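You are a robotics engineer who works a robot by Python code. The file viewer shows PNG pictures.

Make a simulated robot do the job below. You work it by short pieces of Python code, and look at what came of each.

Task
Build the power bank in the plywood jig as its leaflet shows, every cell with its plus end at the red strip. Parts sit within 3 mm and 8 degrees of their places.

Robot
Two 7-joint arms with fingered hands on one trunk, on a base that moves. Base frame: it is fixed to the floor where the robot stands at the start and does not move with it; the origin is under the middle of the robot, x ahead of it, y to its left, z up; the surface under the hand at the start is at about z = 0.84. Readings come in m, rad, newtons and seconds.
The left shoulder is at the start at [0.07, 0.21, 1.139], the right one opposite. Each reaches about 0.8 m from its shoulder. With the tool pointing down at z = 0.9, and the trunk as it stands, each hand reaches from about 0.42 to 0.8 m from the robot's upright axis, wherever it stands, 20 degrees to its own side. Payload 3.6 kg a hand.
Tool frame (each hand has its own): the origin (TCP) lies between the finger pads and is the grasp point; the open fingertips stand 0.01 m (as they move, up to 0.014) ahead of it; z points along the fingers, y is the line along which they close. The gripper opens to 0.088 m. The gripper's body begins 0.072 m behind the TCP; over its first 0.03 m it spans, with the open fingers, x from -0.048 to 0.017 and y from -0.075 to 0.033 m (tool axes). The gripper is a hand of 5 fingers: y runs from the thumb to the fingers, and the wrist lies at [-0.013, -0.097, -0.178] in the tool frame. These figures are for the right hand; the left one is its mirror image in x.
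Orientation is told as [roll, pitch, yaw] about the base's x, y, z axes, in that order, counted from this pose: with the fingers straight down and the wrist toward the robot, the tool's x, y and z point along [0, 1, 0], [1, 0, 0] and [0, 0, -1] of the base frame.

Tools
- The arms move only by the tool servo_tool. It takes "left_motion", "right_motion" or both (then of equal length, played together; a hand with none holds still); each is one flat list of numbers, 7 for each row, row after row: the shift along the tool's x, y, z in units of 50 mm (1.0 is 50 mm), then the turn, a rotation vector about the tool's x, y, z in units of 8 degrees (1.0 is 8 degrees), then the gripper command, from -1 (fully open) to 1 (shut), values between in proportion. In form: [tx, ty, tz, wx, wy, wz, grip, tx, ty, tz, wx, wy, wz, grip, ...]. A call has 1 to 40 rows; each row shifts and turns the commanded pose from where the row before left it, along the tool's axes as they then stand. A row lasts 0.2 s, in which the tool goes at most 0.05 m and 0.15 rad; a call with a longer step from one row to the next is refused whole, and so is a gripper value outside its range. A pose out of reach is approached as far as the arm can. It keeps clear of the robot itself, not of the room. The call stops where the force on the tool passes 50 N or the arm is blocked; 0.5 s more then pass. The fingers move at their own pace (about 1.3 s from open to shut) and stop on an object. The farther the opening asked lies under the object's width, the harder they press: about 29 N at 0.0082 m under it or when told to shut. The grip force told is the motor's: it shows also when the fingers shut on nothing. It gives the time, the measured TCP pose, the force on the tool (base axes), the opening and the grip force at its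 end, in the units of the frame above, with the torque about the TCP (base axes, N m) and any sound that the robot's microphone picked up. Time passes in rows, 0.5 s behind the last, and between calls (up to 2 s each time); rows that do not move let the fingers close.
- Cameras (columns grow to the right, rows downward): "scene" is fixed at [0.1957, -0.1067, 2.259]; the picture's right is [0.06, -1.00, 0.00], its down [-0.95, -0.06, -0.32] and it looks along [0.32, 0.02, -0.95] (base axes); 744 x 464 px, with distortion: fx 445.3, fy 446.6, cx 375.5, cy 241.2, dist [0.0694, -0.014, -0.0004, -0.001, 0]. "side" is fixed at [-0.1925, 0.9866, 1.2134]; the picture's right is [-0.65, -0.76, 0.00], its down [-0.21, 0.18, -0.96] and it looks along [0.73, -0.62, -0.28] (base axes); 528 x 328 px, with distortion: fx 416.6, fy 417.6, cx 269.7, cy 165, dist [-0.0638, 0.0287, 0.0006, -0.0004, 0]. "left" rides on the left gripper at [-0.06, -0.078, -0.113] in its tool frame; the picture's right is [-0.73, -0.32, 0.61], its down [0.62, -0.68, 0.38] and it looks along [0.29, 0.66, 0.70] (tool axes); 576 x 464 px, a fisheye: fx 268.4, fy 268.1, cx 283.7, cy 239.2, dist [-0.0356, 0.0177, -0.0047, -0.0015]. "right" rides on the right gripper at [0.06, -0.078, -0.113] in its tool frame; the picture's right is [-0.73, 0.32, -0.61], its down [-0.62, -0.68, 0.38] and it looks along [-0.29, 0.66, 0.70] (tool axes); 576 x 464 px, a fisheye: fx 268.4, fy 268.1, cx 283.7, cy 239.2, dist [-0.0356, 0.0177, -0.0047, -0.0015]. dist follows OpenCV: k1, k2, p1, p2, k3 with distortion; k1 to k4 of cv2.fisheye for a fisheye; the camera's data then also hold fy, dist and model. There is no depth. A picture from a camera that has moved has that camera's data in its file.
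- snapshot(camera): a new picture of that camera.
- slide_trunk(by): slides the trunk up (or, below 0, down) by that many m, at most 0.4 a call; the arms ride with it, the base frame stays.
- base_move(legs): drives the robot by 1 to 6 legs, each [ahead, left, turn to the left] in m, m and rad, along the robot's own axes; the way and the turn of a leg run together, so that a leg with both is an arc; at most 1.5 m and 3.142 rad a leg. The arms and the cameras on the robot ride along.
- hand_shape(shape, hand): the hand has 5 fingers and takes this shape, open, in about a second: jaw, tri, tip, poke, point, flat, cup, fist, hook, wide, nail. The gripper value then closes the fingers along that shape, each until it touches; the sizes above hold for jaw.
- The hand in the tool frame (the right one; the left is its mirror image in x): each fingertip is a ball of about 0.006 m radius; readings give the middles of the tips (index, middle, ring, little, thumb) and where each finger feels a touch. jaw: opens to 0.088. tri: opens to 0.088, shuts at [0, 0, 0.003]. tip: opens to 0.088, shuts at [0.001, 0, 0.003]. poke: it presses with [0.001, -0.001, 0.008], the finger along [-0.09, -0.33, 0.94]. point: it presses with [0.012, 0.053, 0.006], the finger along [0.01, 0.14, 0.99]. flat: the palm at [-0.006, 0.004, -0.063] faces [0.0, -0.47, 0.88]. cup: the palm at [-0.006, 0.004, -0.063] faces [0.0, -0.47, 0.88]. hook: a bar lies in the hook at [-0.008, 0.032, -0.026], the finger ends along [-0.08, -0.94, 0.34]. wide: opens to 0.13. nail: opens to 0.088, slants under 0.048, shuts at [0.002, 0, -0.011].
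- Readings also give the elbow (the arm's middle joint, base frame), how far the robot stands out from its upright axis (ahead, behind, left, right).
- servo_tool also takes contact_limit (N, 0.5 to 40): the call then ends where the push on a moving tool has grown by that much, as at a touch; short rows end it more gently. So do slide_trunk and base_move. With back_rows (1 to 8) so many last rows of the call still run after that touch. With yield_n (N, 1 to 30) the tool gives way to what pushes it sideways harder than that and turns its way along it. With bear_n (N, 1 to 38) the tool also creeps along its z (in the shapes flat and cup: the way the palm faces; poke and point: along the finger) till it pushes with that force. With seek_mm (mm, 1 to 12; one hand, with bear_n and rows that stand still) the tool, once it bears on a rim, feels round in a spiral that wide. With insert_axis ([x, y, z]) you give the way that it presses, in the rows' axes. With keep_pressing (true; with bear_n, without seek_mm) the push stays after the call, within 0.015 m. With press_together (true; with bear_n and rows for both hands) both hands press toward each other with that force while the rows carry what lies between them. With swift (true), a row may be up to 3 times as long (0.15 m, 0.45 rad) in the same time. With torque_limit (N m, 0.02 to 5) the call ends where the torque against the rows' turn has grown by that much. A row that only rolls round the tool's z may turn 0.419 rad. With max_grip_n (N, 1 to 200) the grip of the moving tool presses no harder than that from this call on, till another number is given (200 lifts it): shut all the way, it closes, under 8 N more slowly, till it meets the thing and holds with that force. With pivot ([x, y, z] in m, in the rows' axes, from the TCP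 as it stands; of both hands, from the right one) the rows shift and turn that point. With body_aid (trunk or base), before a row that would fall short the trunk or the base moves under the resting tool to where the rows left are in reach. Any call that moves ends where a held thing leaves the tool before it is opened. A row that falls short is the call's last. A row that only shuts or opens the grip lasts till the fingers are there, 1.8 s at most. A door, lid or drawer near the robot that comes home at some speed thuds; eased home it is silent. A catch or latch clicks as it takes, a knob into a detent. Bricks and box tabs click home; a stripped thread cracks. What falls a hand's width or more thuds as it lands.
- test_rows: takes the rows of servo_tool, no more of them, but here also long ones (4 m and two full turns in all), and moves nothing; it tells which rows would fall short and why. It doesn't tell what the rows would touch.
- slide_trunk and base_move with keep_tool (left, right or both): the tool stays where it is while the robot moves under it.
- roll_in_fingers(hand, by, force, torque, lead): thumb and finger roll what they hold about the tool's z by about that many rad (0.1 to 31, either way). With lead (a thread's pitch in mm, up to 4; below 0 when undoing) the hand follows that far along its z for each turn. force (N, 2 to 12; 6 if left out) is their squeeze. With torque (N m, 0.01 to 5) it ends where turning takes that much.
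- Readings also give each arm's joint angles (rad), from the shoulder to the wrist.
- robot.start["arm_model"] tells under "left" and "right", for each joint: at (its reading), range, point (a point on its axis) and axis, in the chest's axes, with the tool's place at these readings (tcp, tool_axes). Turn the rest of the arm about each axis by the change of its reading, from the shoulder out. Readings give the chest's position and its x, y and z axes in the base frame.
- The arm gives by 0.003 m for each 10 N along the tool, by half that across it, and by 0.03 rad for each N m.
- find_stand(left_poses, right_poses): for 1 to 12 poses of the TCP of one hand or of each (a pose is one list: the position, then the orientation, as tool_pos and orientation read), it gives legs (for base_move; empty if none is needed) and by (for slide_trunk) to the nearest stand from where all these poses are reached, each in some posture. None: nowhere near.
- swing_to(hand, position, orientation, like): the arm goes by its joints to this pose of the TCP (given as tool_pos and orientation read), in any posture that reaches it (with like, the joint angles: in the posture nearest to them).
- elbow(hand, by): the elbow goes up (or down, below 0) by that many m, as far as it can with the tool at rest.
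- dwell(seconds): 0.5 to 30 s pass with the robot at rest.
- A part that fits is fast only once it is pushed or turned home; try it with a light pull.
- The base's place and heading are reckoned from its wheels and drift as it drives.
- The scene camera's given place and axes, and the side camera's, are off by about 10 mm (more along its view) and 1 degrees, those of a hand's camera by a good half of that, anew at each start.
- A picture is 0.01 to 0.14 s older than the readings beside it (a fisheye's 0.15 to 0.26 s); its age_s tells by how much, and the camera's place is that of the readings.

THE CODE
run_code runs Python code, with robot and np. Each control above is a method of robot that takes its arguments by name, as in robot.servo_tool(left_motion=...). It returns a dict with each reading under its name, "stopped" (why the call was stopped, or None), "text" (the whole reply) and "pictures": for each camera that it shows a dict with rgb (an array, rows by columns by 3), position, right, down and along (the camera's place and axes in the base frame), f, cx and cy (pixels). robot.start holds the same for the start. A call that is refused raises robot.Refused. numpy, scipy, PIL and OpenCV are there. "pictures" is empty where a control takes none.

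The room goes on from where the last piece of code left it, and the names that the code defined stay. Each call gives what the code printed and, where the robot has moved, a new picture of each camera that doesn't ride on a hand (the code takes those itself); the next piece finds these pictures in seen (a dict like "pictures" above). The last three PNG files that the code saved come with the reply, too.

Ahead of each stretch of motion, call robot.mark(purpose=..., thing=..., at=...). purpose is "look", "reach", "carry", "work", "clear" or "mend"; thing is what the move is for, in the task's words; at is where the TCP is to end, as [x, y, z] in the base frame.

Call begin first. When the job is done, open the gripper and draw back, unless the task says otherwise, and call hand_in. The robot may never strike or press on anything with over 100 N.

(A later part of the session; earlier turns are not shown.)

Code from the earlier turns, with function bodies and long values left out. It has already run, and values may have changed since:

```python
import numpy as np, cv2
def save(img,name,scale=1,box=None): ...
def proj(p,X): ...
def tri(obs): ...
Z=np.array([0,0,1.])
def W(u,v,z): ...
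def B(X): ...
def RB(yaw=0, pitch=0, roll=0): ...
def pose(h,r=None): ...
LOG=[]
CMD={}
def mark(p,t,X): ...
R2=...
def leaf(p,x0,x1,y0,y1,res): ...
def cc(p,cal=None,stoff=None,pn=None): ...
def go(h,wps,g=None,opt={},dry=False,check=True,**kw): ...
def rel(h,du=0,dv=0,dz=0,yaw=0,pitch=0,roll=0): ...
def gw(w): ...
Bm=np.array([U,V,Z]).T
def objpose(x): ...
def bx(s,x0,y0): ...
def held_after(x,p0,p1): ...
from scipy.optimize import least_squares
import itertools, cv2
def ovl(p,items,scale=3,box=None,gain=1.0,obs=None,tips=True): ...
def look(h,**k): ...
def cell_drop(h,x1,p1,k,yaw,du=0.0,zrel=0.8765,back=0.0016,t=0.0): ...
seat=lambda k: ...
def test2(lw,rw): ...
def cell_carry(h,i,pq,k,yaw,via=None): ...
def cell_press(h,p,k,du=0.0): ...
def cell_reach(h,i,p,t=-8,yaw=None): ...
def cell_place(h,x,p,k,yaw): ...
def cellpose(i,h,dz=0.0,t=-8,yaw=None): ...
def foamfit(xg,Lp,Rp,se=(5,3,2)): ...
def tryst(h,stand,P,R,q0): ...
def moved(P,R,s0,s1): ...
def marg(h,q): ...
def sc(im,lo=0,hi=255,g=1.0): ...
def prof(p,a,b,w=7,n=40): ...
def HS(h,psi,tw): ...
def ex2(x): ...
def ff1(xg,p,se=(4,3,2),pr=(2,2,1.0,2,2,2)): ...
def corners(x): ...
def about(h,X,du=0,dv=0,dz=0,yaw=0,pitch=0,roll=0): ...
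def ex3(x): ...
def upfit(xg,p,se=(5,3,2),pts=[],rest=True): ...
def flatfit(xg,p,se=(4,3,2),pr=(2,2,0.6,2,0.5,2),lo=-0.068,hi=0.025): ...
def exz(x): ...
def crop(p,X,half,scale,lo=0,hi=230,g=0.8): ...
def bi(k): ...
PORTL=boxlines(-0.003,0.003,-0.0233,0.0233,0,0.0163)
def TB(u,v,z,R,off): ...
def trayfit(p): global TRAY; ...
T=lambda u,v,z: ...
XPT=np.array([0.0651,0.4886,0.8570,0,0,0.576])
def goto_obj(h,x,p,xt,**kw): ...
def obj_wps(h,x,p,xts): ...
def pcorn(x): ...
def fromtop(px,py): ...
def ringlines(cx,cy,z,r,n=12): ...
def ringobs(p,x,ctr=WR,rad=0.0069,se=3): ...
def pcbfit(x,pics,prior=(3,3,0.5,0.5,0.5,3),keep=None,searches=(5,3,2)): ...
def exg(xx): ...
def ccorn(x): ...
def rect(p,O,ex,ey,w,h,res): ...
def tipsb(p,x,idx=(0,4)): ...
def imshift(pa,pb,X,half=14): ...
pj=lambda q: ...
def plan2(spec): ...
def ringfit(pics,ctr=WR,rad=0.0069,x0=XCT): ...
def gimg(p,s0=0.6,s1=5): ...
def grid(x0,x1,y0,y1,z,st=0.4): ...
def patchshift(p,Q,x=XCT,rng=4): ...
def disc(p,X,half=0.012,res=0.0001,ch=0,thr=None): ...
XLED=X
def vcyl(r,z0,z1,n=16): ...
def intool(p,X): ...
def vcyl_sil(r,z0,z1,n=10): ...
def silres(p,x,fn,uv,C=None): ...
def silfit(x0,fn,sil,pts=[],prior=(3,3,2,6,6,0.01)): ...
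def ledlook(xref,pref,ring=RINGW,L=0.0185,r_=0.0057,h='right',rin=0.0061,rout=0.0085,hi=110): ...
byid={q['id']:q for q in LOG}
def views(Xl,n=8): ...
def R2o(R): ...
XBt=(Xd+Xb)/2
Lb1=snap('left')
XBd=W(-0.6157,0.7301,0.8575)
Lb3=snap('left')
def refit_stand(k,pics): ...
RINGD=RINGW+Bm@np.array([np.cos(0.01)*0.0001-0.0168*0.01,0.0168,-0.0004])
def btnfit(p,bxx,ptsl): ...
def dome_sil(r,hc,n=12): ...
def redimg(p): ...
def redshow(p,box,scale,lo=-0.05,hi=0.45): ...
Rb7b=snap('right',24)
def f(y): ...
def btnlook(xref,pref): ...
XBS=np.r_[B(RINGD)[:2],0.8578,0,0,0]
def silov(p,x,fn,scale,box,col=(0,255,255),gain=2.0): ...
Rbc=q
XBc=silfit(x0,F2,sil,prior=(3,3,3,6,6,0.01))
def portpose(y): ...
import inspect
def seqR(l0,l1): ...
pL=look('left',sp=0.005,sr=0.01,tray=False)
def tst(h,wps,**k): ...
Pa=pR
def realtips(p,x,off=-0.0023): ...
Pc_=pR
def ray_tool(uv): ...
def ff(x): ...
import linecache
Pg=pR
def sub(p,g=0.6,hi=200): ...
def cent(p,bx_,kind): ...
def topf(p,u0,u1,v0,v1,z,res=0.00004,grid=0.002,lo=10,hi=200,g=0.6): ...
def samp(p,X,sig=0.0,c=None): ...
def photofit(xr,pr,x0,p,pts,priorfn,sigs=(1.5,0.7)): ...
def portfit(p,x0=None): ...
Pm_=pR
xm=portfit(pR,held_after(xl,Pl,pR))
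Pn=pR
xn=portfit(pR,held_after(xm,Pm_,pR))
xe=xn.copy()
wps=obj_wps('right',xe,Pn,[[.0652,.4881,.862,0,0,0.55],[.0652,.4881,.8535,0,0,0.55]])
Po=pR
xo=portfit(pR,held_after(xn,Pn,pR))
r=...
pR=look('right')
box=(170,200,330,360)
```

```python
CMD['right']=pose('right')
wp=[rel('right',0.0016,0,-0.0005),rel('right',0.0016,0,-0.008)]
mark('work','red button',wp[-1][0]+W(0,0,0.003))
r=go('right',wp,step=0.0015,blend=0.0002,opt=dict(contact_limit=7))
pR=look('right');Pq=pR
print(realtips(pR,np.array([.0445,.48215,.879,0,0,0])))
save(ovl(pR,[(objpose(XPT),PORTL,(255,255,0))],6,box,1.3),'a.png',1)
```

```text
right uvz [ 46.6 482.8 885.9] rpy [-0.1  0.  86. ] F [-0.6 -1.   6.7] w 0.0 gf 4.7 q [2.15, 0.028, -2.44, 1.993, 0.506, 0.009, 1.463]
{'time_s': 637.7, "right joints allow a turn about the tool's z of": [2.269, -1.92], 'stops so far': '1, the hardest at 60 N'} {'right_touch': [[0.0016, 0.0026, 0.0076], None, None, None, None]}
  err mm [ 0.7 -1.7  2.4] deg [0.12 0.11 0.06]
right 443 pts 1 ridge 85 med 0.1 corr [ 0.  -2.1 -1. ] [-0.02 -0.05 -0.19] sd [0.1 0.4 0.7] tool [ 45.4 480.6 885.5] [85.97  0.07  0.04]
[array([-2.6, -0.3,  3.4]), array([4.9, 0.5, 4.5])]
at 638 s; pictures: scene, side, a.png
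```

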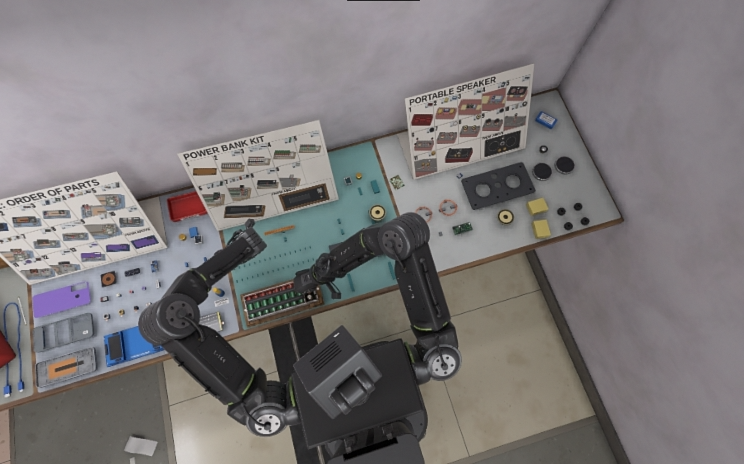

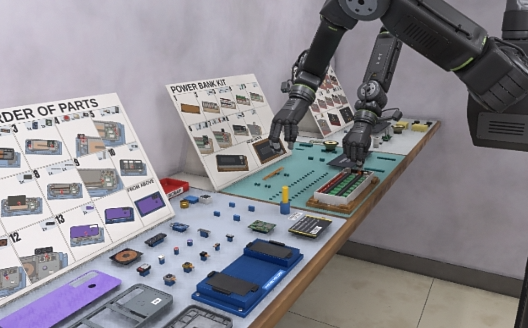

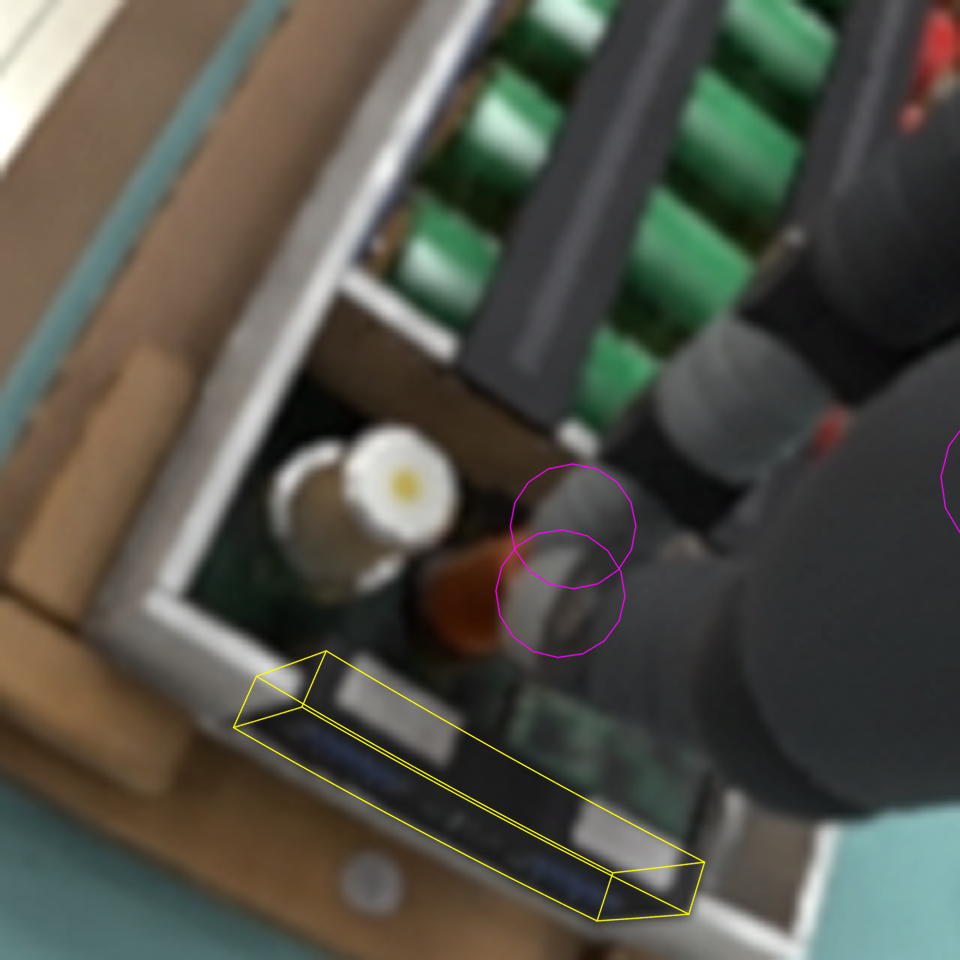

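```python
import re
hits=[]
for k,v in linecache.cache.items():
    m=re.match(r'code(\d+)$',k)
    if m and 385<int(m.group(1))<470:
        s=''.join(v[2])
        if 'button' in s or 'BTN' in s or 'BUT' in s: hits.append(int(m.group(1)))
print(hits)
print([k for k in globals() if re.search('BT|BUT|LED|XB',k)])
```

```text
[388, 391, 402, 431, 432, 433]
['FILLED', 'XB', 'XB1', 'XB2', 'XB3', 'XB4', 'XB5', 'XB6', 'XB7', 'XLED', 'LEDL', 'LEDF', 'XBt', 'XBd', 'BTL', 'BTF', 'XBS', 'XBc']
at 638 s; pictures: none, as the robot has not moved
```

```python
ks=sorted(int(k[4:]) for k in linecache.cache if re.match(r'code\d+$',k))
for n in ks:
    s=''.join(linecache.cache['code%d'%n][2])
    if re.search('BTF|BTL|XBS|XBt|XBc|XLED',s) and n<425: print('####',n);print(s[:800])
print(XBt,XBd,XBS,XBc,XLED)
```

```text
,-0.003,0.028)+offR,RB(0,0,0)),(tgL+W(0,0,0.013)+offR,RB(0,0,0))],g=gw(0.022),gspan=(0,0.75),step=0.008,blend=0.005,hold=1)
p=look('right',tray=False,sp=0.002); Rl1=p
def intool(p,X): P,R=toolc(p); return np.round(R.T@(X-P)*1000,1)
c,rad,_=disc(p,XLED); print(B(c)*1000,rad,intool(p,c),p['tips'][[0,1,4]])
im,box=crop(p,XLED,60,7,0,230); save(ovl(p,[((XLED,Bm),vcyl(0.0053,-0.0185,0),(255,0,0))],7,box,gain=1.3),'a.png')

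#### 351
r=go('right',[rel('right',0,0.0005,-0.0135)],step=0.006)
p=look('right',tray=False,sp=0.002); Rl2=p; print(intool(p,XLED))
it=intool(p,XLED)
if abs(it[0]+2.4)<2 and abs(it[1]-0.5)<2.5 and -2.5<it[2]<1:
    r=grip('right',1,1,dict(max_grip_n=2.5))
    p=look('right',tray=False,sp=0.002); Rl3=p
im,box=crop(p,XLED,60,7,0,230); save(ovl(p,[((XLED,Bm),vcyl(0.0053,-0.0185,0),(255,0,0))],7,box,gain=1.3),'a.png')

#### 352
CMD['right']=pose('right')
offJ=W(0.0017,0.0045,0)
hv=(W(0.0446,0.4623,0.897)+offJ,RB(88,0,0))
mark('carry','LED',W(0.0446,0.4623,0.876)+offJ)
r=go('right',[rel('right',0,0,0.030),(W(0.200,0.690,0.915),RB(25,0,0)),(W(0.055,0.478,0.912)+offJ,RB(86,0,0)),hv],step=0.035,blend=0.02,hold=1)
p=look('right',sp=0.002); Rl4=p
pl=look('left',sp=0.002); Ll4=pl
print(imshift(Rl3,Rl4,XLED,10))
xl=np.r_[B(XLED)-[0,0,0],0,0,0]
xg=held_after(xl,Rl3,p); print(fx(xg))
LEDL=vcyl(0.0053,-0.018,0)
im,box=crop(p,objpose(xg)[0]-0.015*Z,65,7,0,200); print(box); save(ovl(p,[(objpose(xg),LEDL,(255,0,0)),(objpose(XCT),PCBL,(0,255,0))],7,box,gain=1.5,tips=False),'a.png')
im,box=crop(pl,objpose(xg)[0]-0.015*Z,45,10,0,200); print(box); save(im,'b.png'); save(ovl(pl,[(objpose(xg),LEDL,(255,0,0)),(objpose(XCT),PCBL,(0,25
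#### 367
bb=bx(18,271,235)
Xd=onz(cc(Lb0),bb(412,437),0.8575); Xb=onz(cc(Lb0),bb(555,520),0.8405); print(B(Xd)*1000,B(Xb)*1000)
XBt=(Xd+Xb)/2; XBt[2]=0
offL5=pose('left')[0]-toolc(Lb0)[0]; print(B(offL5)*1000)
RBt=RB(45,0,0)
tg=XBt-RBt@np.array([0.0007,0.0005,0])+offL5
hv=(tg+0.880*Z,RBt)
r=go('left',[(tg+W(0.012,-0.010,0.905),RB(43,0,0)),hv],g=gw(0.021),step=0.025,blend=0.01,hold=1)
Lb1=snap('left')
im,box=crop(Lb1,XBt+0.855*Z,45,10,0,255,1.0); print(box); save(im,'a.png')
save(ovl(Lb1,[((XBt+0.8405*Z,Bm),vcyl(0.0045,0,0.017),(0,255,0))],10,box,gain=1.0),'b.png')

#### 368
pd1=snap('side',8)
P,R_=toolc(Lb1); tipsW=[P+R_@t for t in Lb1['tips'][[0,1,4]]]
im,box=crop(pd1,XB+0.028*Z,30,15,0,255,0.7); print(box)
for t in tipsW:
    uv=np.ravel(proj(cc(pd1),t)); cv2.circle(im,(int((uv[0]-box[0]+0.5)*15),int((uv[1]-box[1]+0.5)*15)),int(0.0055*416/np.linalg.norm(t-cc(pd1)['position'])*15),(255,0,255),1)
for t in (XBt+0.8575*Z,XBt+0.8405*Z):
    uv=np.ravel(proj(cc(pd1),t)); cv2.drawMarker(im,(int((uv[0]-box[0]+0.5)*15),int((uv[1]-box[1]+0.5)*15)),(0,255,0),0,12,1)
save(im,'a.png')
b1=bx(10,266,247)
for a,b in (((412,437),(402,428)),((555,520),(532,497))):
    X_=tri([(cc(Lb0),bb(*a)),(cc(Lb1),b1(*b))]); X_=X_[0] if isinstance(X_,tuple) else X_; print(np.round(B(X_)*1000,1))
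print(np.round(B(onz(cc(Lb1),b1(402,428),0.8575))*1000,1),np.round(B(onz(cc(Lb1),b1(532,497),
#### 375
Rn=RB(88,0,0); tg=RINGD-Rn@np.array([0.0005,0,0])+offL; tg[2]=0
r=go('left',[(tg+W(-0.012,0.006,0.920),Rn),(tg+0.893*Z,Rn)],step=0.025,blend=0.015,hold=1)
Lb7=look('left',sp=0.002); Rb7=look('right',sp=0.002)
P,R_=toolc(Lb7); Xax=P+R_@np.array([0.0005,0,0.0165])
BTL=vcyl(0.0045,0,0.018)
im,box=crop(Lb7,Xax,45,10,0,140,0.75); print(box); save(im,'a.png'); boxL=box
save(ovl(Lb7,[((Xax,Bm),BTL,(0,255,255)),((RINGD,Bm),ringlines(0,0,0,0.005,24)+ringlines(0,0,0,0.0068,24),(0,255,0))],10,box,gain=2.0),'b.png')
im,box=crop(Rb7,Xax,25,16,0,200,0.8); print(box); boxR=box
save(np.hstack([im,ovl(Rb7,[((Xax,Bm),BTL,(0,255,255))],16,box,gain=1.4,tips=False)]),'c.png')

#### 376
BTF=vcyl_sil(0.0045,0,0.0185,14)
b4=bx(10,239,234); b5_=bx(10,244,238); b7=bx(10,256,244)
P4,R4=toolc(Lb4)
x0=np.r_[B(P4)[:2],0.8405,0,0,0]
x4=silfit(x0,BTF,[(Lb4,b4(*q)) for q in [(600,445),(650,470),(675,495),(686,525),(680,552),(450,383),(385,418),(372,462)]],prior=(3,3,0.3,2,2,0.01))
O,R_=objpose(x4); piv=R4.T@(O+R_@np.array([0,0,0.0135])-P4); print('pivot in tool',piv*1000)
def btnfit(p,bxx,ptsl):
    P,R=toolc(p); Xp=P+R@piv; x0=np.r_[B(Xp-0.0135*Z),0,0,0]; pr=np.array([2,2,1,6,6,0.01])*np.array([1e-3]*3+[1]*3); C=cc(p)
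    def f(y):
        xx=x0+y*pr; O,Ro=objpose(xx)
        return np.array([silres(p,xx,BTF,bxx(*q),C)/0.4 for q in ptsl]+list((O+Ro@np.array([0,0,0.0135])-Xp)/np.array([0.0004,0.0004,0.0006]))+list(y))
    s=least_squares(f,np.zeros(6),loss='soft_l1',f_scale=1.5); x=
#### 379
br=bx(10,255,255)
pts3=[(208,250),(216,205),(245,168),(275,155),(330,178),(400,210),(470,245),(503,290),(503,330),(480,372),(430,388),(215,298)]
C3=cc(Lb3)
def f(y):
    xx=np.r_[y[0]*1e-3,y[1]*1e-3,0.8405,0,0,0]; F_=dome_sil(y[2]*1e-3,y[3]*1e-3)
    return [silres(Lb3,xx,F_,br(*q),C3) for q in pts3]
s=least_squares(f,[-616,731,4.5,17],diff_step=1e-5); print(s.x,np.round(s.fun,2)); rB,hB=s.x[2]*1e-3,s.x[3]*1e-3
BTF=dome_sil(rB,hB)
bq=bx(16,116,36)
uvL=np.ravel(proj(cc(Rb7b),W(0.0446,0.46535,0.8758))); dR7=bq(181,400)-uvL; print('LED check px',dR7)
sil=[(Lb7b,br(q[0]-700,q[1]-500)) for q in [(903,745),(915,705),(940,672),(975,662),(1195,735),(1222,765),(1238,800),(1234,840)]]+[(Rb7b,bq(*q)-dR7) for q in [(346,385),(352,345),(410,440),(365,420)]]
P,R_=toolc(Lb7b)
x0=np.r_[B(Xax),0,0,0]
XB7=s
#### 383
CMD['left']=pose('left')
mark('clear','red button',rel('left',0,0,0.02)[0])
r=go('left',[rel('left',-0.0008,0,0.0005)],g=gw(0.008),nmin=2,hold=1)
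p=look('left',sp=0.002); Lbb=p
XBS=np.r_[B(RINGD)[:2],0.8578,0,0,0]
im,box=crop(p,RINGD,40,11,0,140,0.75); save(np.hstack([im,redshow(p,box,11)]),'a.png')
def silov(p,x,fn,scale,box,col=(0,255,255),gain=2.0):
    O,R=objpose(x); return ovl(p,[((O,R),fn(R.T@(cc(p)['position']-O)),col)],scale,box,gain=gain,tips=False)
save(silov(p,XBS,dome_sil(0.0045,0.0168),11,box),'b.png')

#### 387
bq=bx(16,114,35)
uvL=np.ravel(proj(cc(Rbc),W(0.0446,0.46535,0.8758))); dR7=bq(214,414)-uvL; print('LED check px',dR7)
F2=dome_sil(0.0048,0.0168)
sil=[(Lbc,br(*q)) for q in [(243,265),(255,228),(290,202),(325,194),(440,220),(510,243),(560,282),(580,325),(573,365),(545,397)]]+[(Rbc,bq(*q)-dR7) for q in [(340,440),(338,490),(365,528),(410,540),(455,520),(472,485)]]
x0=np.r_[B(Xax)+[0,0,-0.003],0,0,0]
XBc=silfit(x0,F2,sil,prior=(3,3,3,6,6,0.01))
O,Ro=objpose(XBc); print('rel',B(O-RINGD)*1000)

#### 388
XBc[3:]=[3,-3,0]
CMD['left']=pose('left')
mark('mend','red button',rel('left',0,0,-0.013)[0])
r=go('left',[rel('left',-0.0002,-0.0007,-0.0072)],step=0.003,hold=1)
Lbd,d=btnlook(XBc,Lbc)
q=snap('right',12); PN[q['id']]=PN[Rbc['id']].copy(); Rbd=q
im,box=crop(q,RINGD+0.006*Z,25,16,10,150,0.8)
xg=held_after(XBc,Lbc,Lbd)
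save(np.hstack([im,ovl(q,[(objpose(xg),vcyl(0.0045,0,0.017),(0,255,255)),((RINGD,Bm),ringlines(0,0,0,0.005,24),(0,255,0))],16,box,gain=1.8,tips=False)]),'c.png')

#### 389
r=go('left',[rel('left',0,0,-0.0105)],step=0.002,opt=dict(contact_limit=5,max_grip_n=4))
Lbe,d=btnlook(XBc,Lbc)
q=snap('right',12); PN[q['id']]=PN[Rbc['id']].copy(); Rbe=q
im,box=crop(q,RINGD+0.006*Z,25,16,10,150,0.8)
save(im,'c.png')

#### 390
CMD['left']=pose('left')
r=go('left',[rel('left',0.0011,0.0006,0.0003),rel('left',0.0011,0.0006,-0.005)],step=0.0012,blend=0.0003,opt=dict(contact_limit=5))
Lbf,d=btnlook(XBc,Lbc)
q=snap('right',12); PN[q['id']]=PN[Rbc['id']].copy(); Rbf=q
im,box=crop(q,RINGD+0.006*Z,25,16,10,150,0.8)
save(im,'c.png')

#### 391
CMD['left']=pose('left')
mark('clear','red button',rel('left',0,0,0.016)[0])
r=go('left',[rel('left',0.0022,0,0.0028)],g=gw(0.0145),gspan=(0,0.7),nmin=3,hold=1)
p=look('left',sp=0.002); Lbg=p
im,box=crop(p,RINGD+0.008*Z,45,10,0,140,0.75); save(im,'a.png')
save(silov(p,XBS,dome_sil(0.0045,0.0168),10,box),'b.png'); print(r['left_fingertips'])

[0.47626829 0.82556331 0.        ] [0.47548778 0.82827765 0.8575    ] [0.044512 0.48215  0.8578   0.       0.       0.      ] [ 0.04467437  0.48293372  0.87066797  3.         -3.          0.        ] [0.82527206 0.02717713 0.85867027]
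at 638 s; pictures: none, as the robot has not moved
```

```python
ims=[];ims2=[]
for p,h in ((Pc_,42),(Pa if 0 else byid(424),42),(Pg,30),(Po,42)):
    im,b_=crop(p,W(.0445,.48215,.869),h,1,0,170,0.6);s_=420/im.shape[0]
    ims.append(cv2.resize(im,(420,420),interpolation=cv2.INTER_CUBIC))
    q=dict(p);q['rgb']=sc(p['rgb'],0,170,0.6)
    o=ovl(q,[((RINGD,Bm),ringlines(0,0,0,0.005,24)+ringlines(0,0,0,0.0068,24),(0,255,0)),((W(.0445,.48215,.8785),Bm),ringlines(0,0,0,0.0045,24),(0,255,255)),((W(.0445,.48215,.8746),Bm),ringlines(0,0,0,0.0045,24),(255,255,0))],int(np.ceil(s_)),b_,1.0,tips=False)
    ims2.append(cv2.resize(o,(420,420),interpolation=cv2.INTER_AREA))
save(np.vstack([np.hstack(ims),np.hstack(ims2)]),'a.png',1)
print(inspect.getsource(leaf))
save(sc(R2['rgb'],0,255,1.0),'b.png',2)
```

```text
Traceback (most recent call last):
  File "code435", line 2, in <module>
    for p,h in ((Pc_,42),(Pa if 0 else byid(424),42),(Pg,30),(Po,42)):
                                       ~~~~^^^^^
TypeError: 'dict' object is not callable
at 638 s; pictures: none, as the robot has not moved
```

```python
ims=[];ims2=[]
for p,h in ((Pc_,48),(LOG[424],42),(Pg,30),(Po,42)):
    im,b_=crop(p,W(.0445,.48215,.869),h,1,0,170,0.6);s_=420/im.shape[0]
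    ims.append(cv2.resize(im,(420,420),interpolation=cv2.INTER_CUBIC))
    q=dict(p);q['rgb']=sc(p['rgb'],0,170,0.6)
    o=ovl(q,[((RINGD,Bm),ringlines(0,0,0,0.005,24)+ringlines(0,0,0,0.0068,24),(0,255,0)),((W(.0445,.48215,.8785),Bm),ringlines(0,0,0,0.0045,24),(0,255,255)),((W(.0445,.48215,.8746),Bm),ringlines(0,0,0,0.0045,24),(255,255,0))],int(np.ceil(s_)),b_,1.0,tips=False)
    ims2.append(cv2.resize(o,(420,420),interpolation=cv2.INTER_AREA))
save(np.vstack([np.hstack(ims),np.hstack(ims2)]),'a.png',1)
save(sc(R2['rgb'],0,255,1.0),'b.png',2)
```

```text
at 638 s; pictures: a.png, b.png
```

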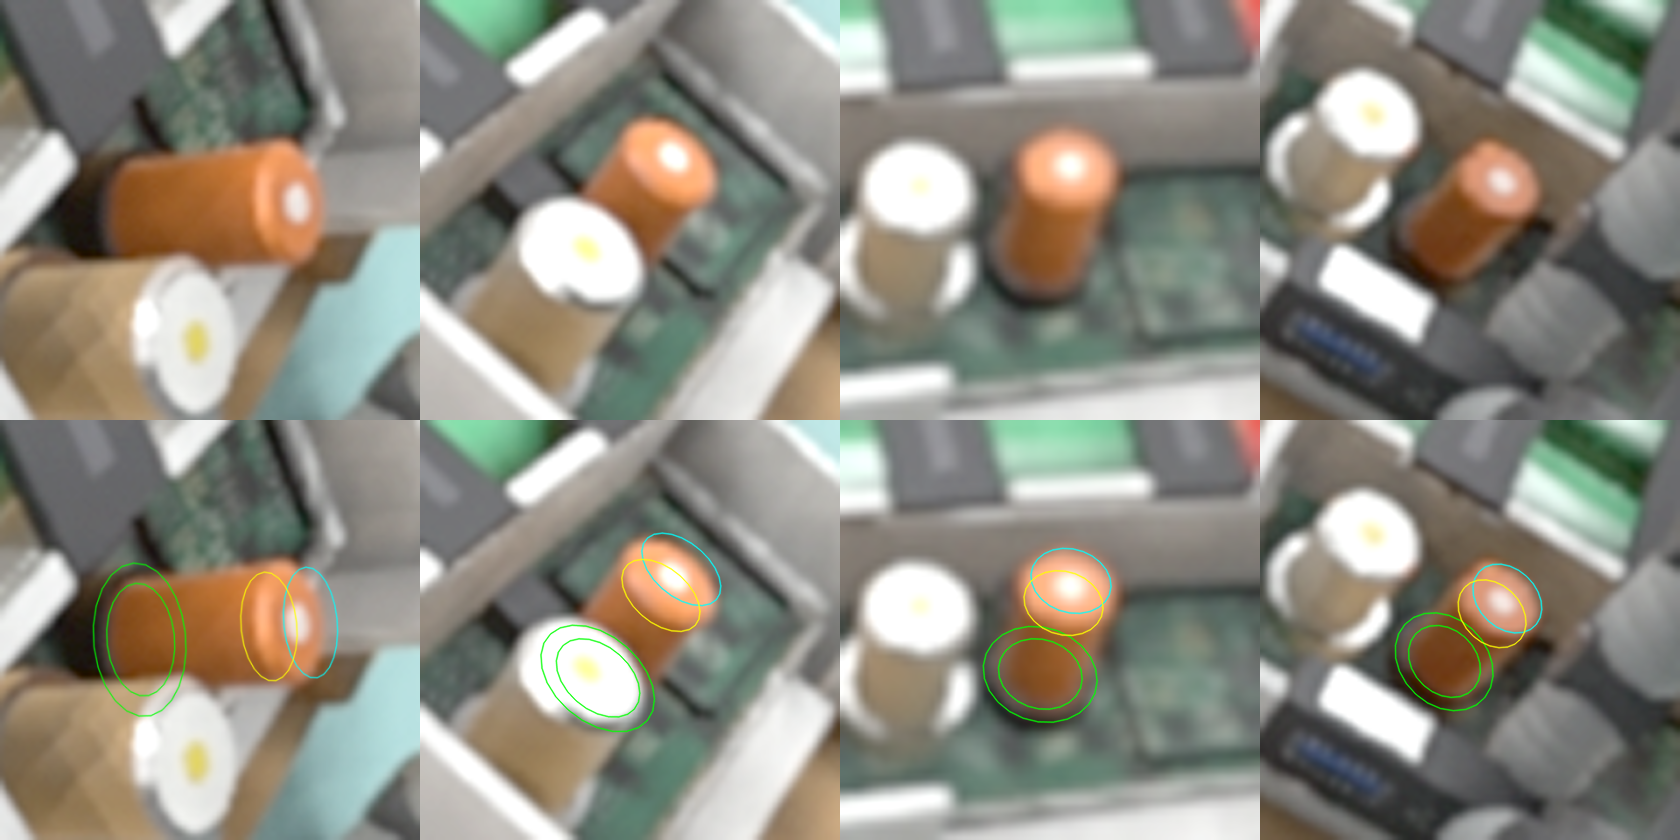

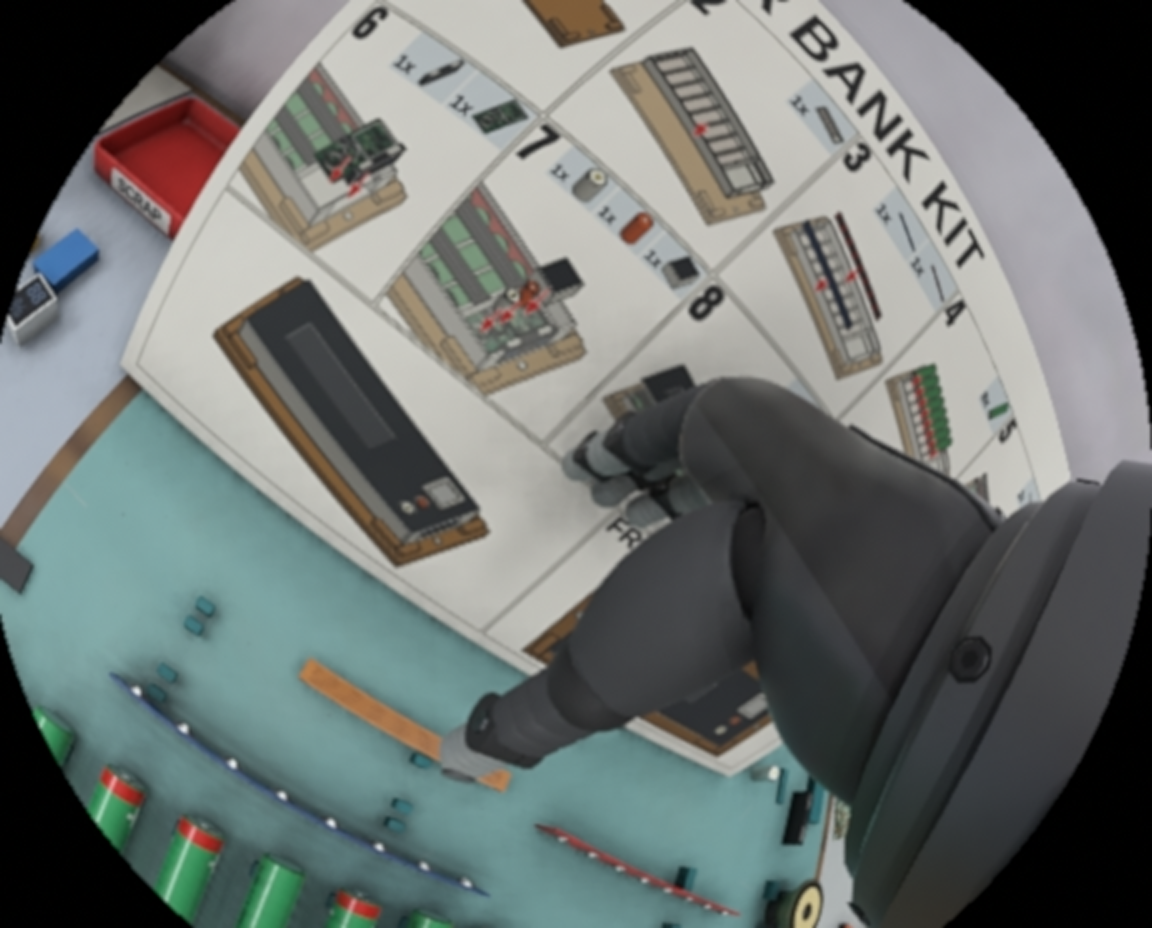

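```python
obsB=[];obsL=[]
for (p,h),a,b2 in zip(((Pc_,48),(LOG[424],42),(Pg,30),(Po,42)),[(297,203),(253,156),(229,165),(242,181)],[(196,342),(167,248),(80,186),(114,114)]):
    im,b_=crop(p,W(.0445,.48215,.869),h,1);f=bx(210/h,b_[0],b_[1]);obsB.append((cc(p),f(*a)));obsL.append((cc(p),f(*b2)))
for o in (obsB,obsL):
    X,e=tri(o);print(np.round(B(X)*1000,1),np.round(e,1).tolist())
ims=[]
for p,X,h in ((Lb3,W(-.616,.731,.85),40),(Lb1,W(-.616,.731,.85),40),(Rbc,RINGD+0.018*Z,22),(Rb7b,RINGD+0.022*Z,22)):
    im,b_=crop(p,X,h,1,0,200,0.7);ims.append(cv2.resize(im,(420,420),interpolation=cv2.INTER_CUBIC));print(p['id'],b_,np.round(B(cc(p)['position'])*1000))
im7=leaf(cc(R2),0.075,0.155,0.085,0.165,0.0001) 
save(np.hstack(ims),'a.png',1)
save(sc(R2['rgb'],0,230,1.0)[75:200,225:355],'b.png',7)
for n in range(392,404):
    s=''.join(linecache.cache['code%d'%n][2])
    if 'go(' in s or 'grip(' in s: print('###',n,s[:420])
```

```text
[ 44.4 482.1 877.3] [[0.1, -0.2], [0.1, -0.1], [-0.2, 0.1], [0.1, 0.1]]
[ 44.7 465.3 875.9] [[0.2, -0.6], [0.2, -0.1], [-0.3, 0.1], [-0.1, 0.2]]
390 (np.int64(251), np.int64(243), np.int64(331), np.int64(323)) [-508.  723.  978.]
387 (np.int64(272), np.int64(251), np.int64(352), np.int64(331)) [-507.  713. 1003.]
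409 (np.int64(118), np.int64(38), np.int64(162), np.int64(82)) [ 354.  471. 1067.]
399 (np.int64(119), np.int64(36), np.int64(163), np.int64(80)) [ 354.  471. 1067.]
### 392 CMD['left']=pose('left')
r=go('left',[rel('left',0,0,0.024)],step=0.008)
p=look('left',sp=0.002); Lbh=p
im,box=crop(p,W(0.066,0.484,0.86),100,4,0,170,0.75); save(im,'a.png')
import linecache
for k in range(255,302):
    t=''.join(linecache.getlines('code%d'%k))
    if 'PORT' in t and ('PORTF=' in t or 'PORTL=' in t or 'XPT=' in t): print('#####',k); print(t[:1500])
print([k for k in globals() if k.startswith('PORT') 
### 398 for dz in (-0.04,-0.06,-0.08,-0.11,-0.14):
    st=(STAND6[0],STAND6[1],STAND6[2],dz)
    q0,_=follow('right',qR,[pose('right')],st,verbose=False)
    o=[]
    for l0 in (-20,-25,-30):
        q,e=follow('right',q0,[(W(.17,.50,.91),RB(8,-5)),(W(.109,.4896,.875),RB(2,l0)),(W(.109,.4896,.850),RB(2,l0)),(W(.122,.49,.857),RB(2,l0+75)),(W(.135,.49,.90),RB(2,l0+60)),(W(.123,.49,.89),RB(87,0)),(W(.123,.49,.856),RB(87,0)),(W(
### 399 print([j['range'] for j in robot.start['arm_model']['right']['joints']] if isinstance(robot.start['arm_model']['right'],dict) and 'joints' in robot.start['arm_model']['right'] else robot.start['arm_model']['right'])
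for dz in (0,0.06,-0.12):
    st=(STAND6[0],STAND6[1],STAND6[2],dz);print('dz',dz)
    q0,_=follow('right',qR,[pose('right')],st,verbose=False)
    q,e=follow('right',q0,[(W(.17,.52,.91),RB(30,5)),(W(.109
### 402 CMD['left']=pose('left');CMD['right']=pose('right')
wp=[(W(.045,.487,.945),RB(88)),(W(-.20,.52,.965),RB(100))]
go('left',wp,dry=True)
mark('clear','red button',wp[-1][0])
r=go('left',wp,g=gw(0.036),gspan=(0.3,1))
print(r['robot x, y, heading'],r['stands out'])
at 638 s; pictures: a.png, b.png
```

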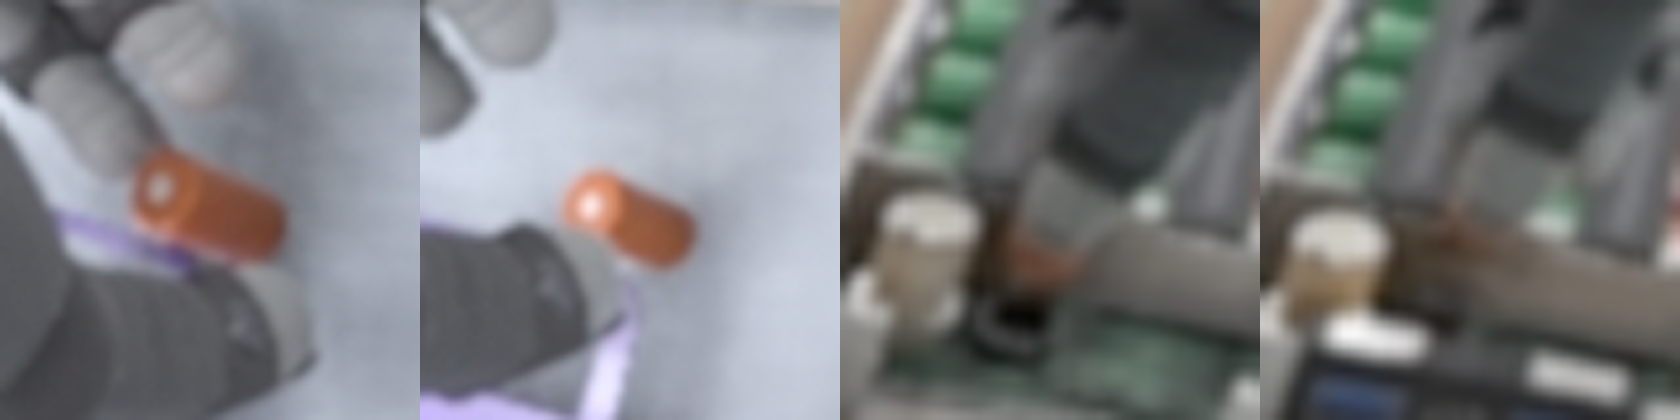

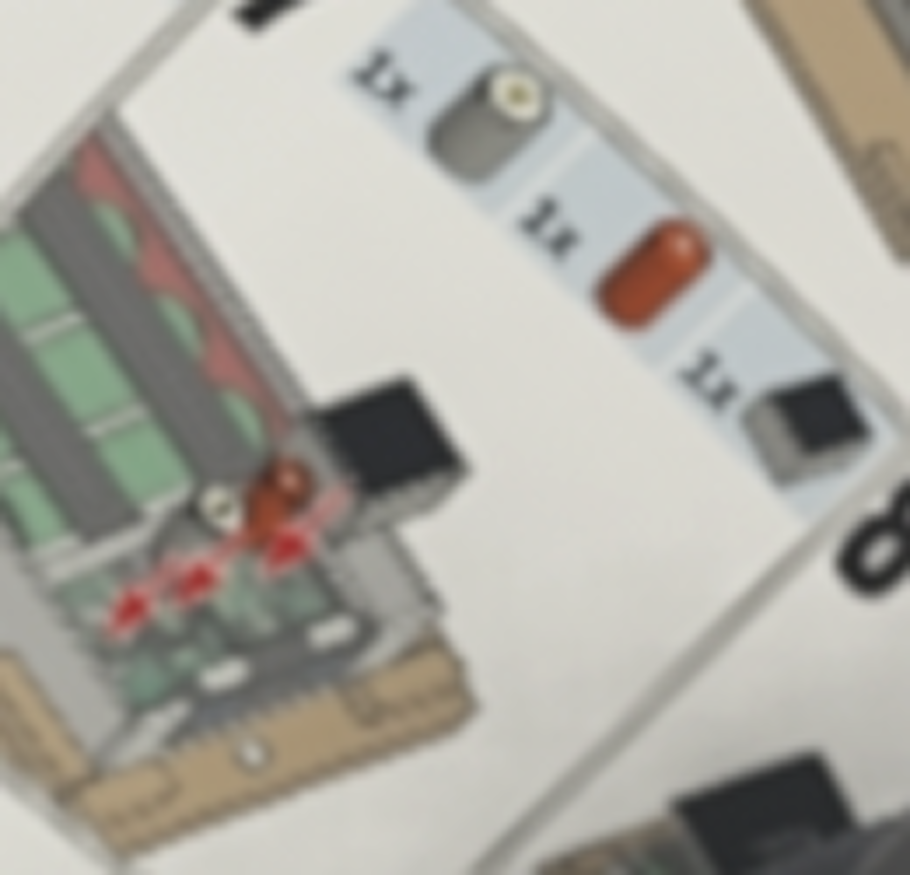

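```python
im,b_=crop(Lb3,W(-.616,.731,.85),24,18,0,230,0.9);save(im,'a.png',1);print(b_)
f=bx(420/80,251,243);C3=cc(Lb3)
sil=[(200,172),(230,184),(262,197),(283,212),(287,232),(279,252),(262,262),(150,229),(180,242)]
dot=f(160,188)
def ff(y):
    xx=np.r_[y[0]*1e-3,y[1]*1e-3,0.8405,0,0,0];F_=vcyl_sil(y[2]*1e-3,0,y[3]*1e-3,24)
    return [silres(Lb3,xx,F_,f(*q),C3) for q in sil]+list(np.ravel(proj(C3,W(y[0]*1e-3,y[1]*1e-3,.8405+y[3]*1e-3)))-np.array(dot))
s=least_squares(ff,[-616,731,4.8,18],diff_step=1e-5);print(s.x,np.round(s.fun,2))
save(ovl(Lb3,[((W(s.x[0]*1e-3,s.x[1]*1e-3,.8405),Bm),vcyl(s.x[2]*1e-3,0,s.x[3]*1e-3),(0,255,0))],18,b_,1.0,tips=False),'b.png',1)
```

```text
(np.int64(267), np.int64(259), np.int64(315), np.int64(307))
[-615.87534668  730.6746965     4.23205506   19.75070702] [-0.45 -0.16  0.12  0.08  0.17  0.11 -0.49  0.2   0.44 -0.27  0.65]
at 638 s; pictures: a.png, b.png
```

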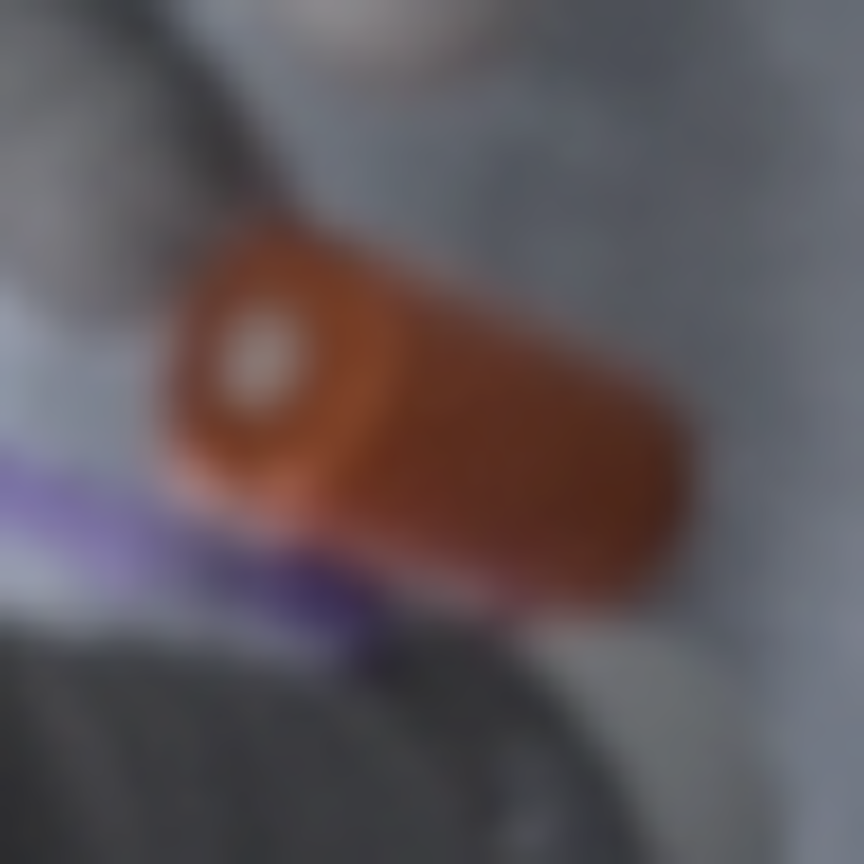

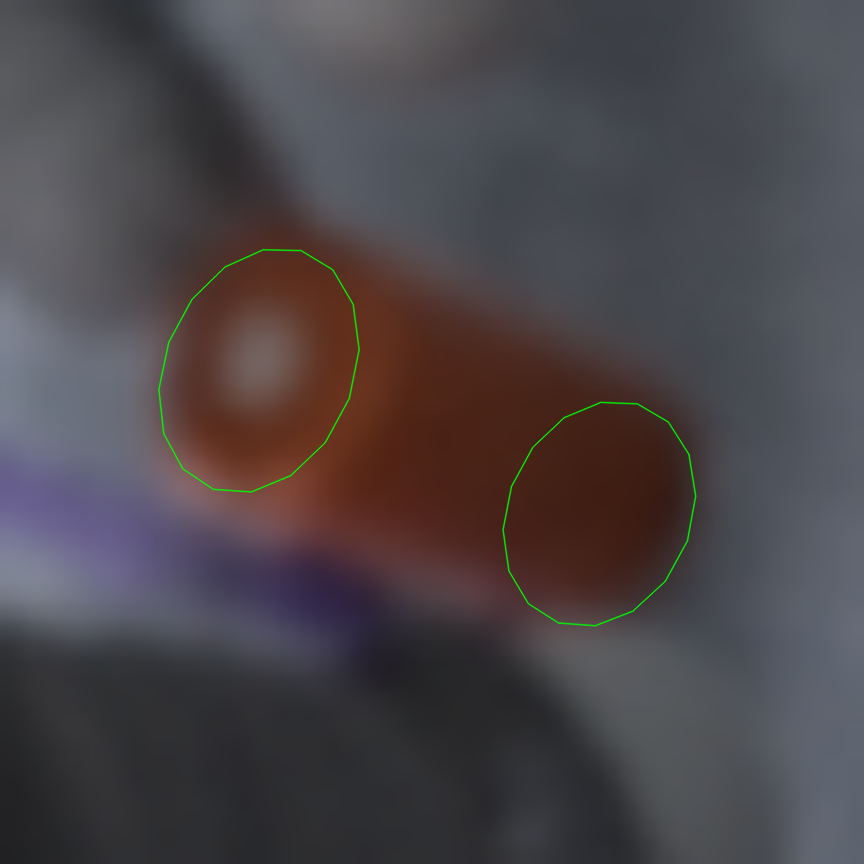

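```python
r=go('right',[rel('right',0,0,-0.003)],step=0.0008,opt=dict(contact_limit=6),hold=1)
print(r['right_fingertips'])
```

```text
STOPPED stopped in row 6 (right hand): the force on the tool changed by as much as was asked; the commanded pose now lies on the row's line, as far along as the tool got
right uvz [ 46.  484.2 886.3] rpy [ 0.1 -0.1 85.9] F [ 0.2 -0.2  2.2] w 0.0 gf 4.8 q [2.149, 0.028, -2.44, 1.99, 0.508, 0.01, 1.461]
{'time_s': 639.5, "right joints allow a turn about the tool's z of": [2.269, -1.92], 'heard': 'snap', 'stops so far': '1, the hardest at 60 N', 'stopped in row 6 (right hand)': "the force on the tool changed by as much as was asked; the commanded pose now lies on the row's line, as far along as the tool got"} {}
  err mm [ 0.  -0.3  5.8] deg [0.02 0.23 0.  ]
[[0.0013, 0.0036, 0.003], [-0.0071, -0.0019, -0.0477], [-0.0211, -0.0048, -0.0541], [-0.0306, -0.0048, -0.058], [0.0, -0.0038, 0.002]]
at 639 s; pictures: scene, side
```

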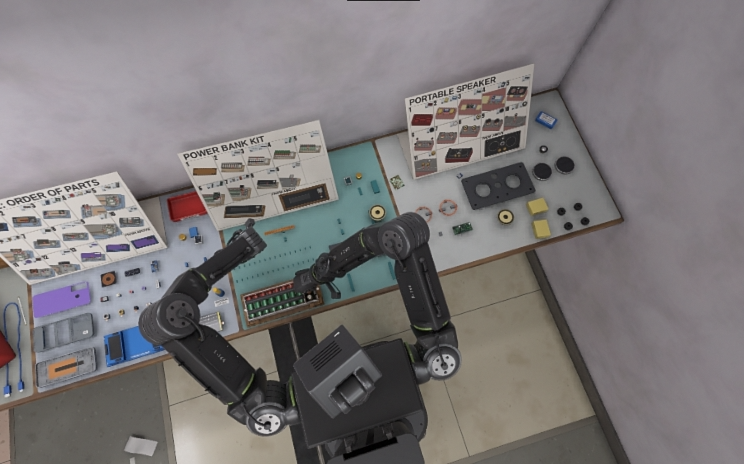

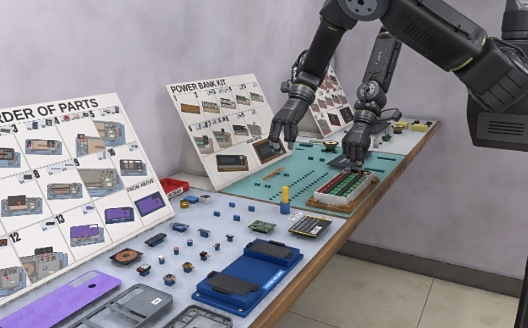

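```python
CMD['right']=pose('right')
wp=[rel('right',0,0,0.02),(W(.12,.52,.925),RB(80)),(W(.285,.575,.925),RB(48))]
mark('clear','red button',wp[-1][0])
r=go('right',wp,blend=0.012,hold=1)
pR=look('right');Pr=pR
pL=look('left',sp=0.003,tray=True);La=pL
im,box=crop(pL,W(-.265,.762,.85),36,12,0,255,1.0);print(box);save(im,'a.png',1)
save(sc(pR['rgb'],0,230,0.8),'r.png',2)
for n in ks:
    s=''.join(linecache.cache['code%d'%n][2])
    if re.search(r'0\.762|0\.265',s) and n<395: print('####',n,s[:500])
```

```text
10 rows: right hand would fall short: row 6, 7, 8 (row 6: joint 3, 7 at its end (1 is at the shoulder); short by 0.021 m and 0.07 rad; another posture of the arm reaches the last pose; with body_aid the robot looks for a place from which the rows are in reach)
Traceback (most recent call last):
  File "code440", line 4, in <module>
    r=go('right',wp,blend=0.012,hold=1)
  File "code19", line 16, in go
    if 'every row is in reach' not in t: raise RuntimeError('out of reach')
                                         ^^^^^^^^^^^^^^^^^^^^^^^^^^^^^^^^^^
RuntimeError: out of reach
at 639 s; pictures: scene, side
```

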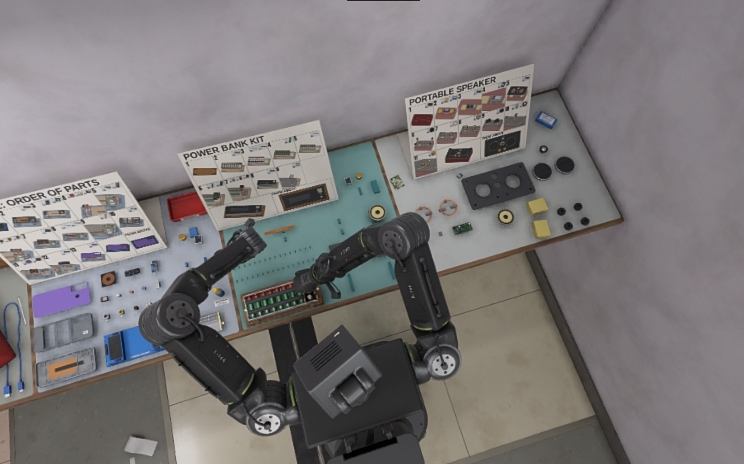

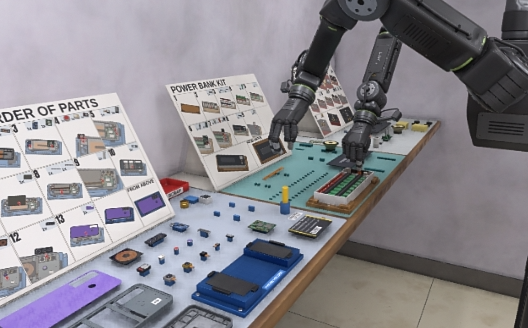

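```python
cands={'a':[rel('right',0,0,0.02),(W(.12,.53,.925),RB(62)),(W(.285,.575,.925),RB(45))],
'b':[rel('right',0,0,0.02),(W(.09,.53,.925),RB(55)),(W(.285,.575,.925),RB(40))],
'c':[rel('right',0,0,0.02),(W(.12,.55,.925),RB(70)),(W(.27,.585,.925),RB(50))],
'd':[rel('right',0,0,0.02),(W(.285,.575,.925),RB(45))]}
for k,w in cands.items():
    print(k,end=' ');tst('right',w+[(W(.25,.585,.89),RB(2)),(W(.25,.585,.85),RB(2)),(W(.25,.585,.91),RB(2)),(W(-.043,.487,.91),RB(0.6)),(W(-.043,.487,.88),RB(0.6))],blend=0.012)
```

```text
a 29 every row is in reach
b 30 every row is in reach
c 29 right hand would fall short: row 6, 7, 9, 10, 11, 12, 13, 14, 15, 16, 20, 21, 22, 23, 24, 25, 26, 27, 28 (row 6: joint 3, 7 at its end (1 is at the shoulder); short by 0.034 m and 0.087 rad; another posture of the arm reaches the last pose; with body_aid the robot looks for a place from which the rows are in reach)
d 28 every row is in reach
at 639 s; pictures: scene, side
```

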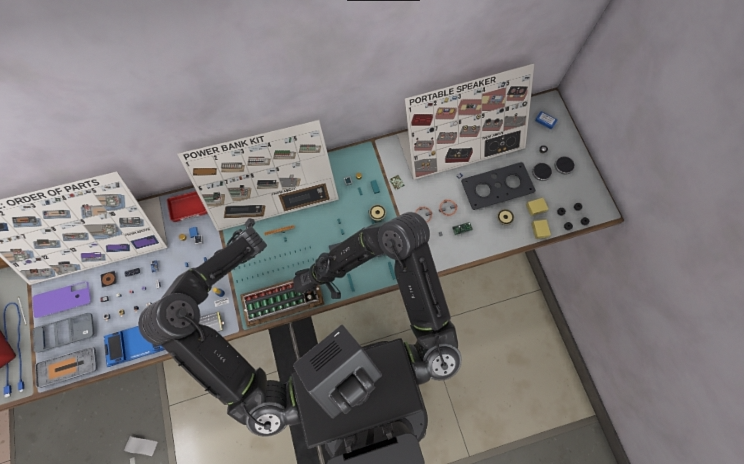

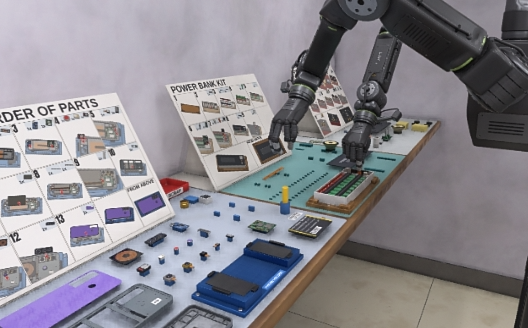

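```python
wp=cands['d']
mark('clear','red button',wp[-1][0])
r=go('right',wp,blend=0.012,hold=1)
pR=look('right');Pr=pR
pL=look('left',sp=0.003,tray=True);La=pL
im,box=crop(pL,W(-.265,.762,.85),36,12,0,255,1.0);print(box);save(im,'a.png',1)
save(sc(pR['rgb'],0,230,0.8),'r.png',2)
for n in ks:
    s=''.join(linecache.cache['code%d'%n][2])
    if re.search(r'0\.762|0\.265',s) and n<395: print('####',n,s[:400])
```

```text
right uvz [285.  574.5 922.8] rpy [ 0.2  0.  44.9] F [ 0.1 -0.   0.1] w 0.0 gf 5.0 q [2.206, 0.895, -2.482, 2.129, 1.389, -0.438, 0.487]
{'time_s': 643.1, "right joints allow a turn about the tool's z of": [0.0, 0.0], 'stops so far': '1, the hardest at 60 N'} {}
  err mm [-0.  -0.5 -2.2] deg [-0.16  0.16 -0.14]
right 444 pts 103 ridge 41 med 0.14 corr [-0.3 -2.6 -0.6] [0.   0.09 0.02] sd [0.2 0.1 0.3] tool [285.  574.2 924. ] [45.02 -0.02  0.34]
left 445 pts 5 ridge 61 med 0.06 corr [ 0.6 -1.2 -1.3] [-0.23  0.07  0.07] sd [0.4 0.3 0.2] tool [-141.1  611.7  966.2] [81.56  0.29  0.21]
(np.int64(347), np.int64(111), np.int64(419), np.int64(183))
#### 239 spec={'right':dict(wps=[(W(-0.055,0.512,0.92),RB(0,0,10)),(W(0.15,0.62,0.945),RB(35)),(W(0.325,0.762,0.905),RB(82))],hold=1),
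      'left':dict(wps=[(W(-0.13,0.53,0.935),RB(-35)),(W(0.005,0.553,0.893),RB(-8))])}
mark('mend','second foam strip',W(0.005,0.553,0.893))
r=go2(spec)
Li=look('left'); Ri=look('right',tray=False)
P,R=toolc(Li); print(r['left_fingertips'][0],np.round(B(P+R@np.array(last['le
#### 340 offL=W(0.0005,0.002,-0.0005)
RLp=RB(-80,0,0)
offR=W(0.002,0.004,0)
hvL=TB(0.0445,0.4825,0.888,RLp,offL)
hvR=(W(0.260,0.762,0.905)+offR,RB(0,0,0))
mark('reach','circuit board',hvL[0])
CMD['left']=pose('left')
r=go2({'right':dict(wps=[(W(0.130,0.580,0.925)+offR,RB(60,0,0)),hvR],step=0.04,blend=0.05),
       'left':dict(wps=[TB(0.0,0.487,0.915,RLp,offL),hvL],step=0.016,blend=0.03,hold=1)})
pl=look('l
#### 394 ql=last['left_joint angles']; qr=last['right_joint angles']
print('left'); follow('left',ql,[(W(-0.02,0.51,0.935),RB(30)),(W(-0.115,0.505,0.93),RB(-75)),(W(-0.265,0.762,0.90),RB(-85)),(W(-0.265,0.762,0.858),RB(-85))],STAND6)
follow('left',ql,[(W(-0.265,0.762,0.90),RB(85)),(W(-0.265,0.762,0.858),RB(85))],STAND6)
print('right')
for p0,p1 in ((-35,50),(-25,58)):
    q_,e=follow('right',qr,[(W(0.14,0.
at 643 s; pictures: scene, side, a.png, r.png
```

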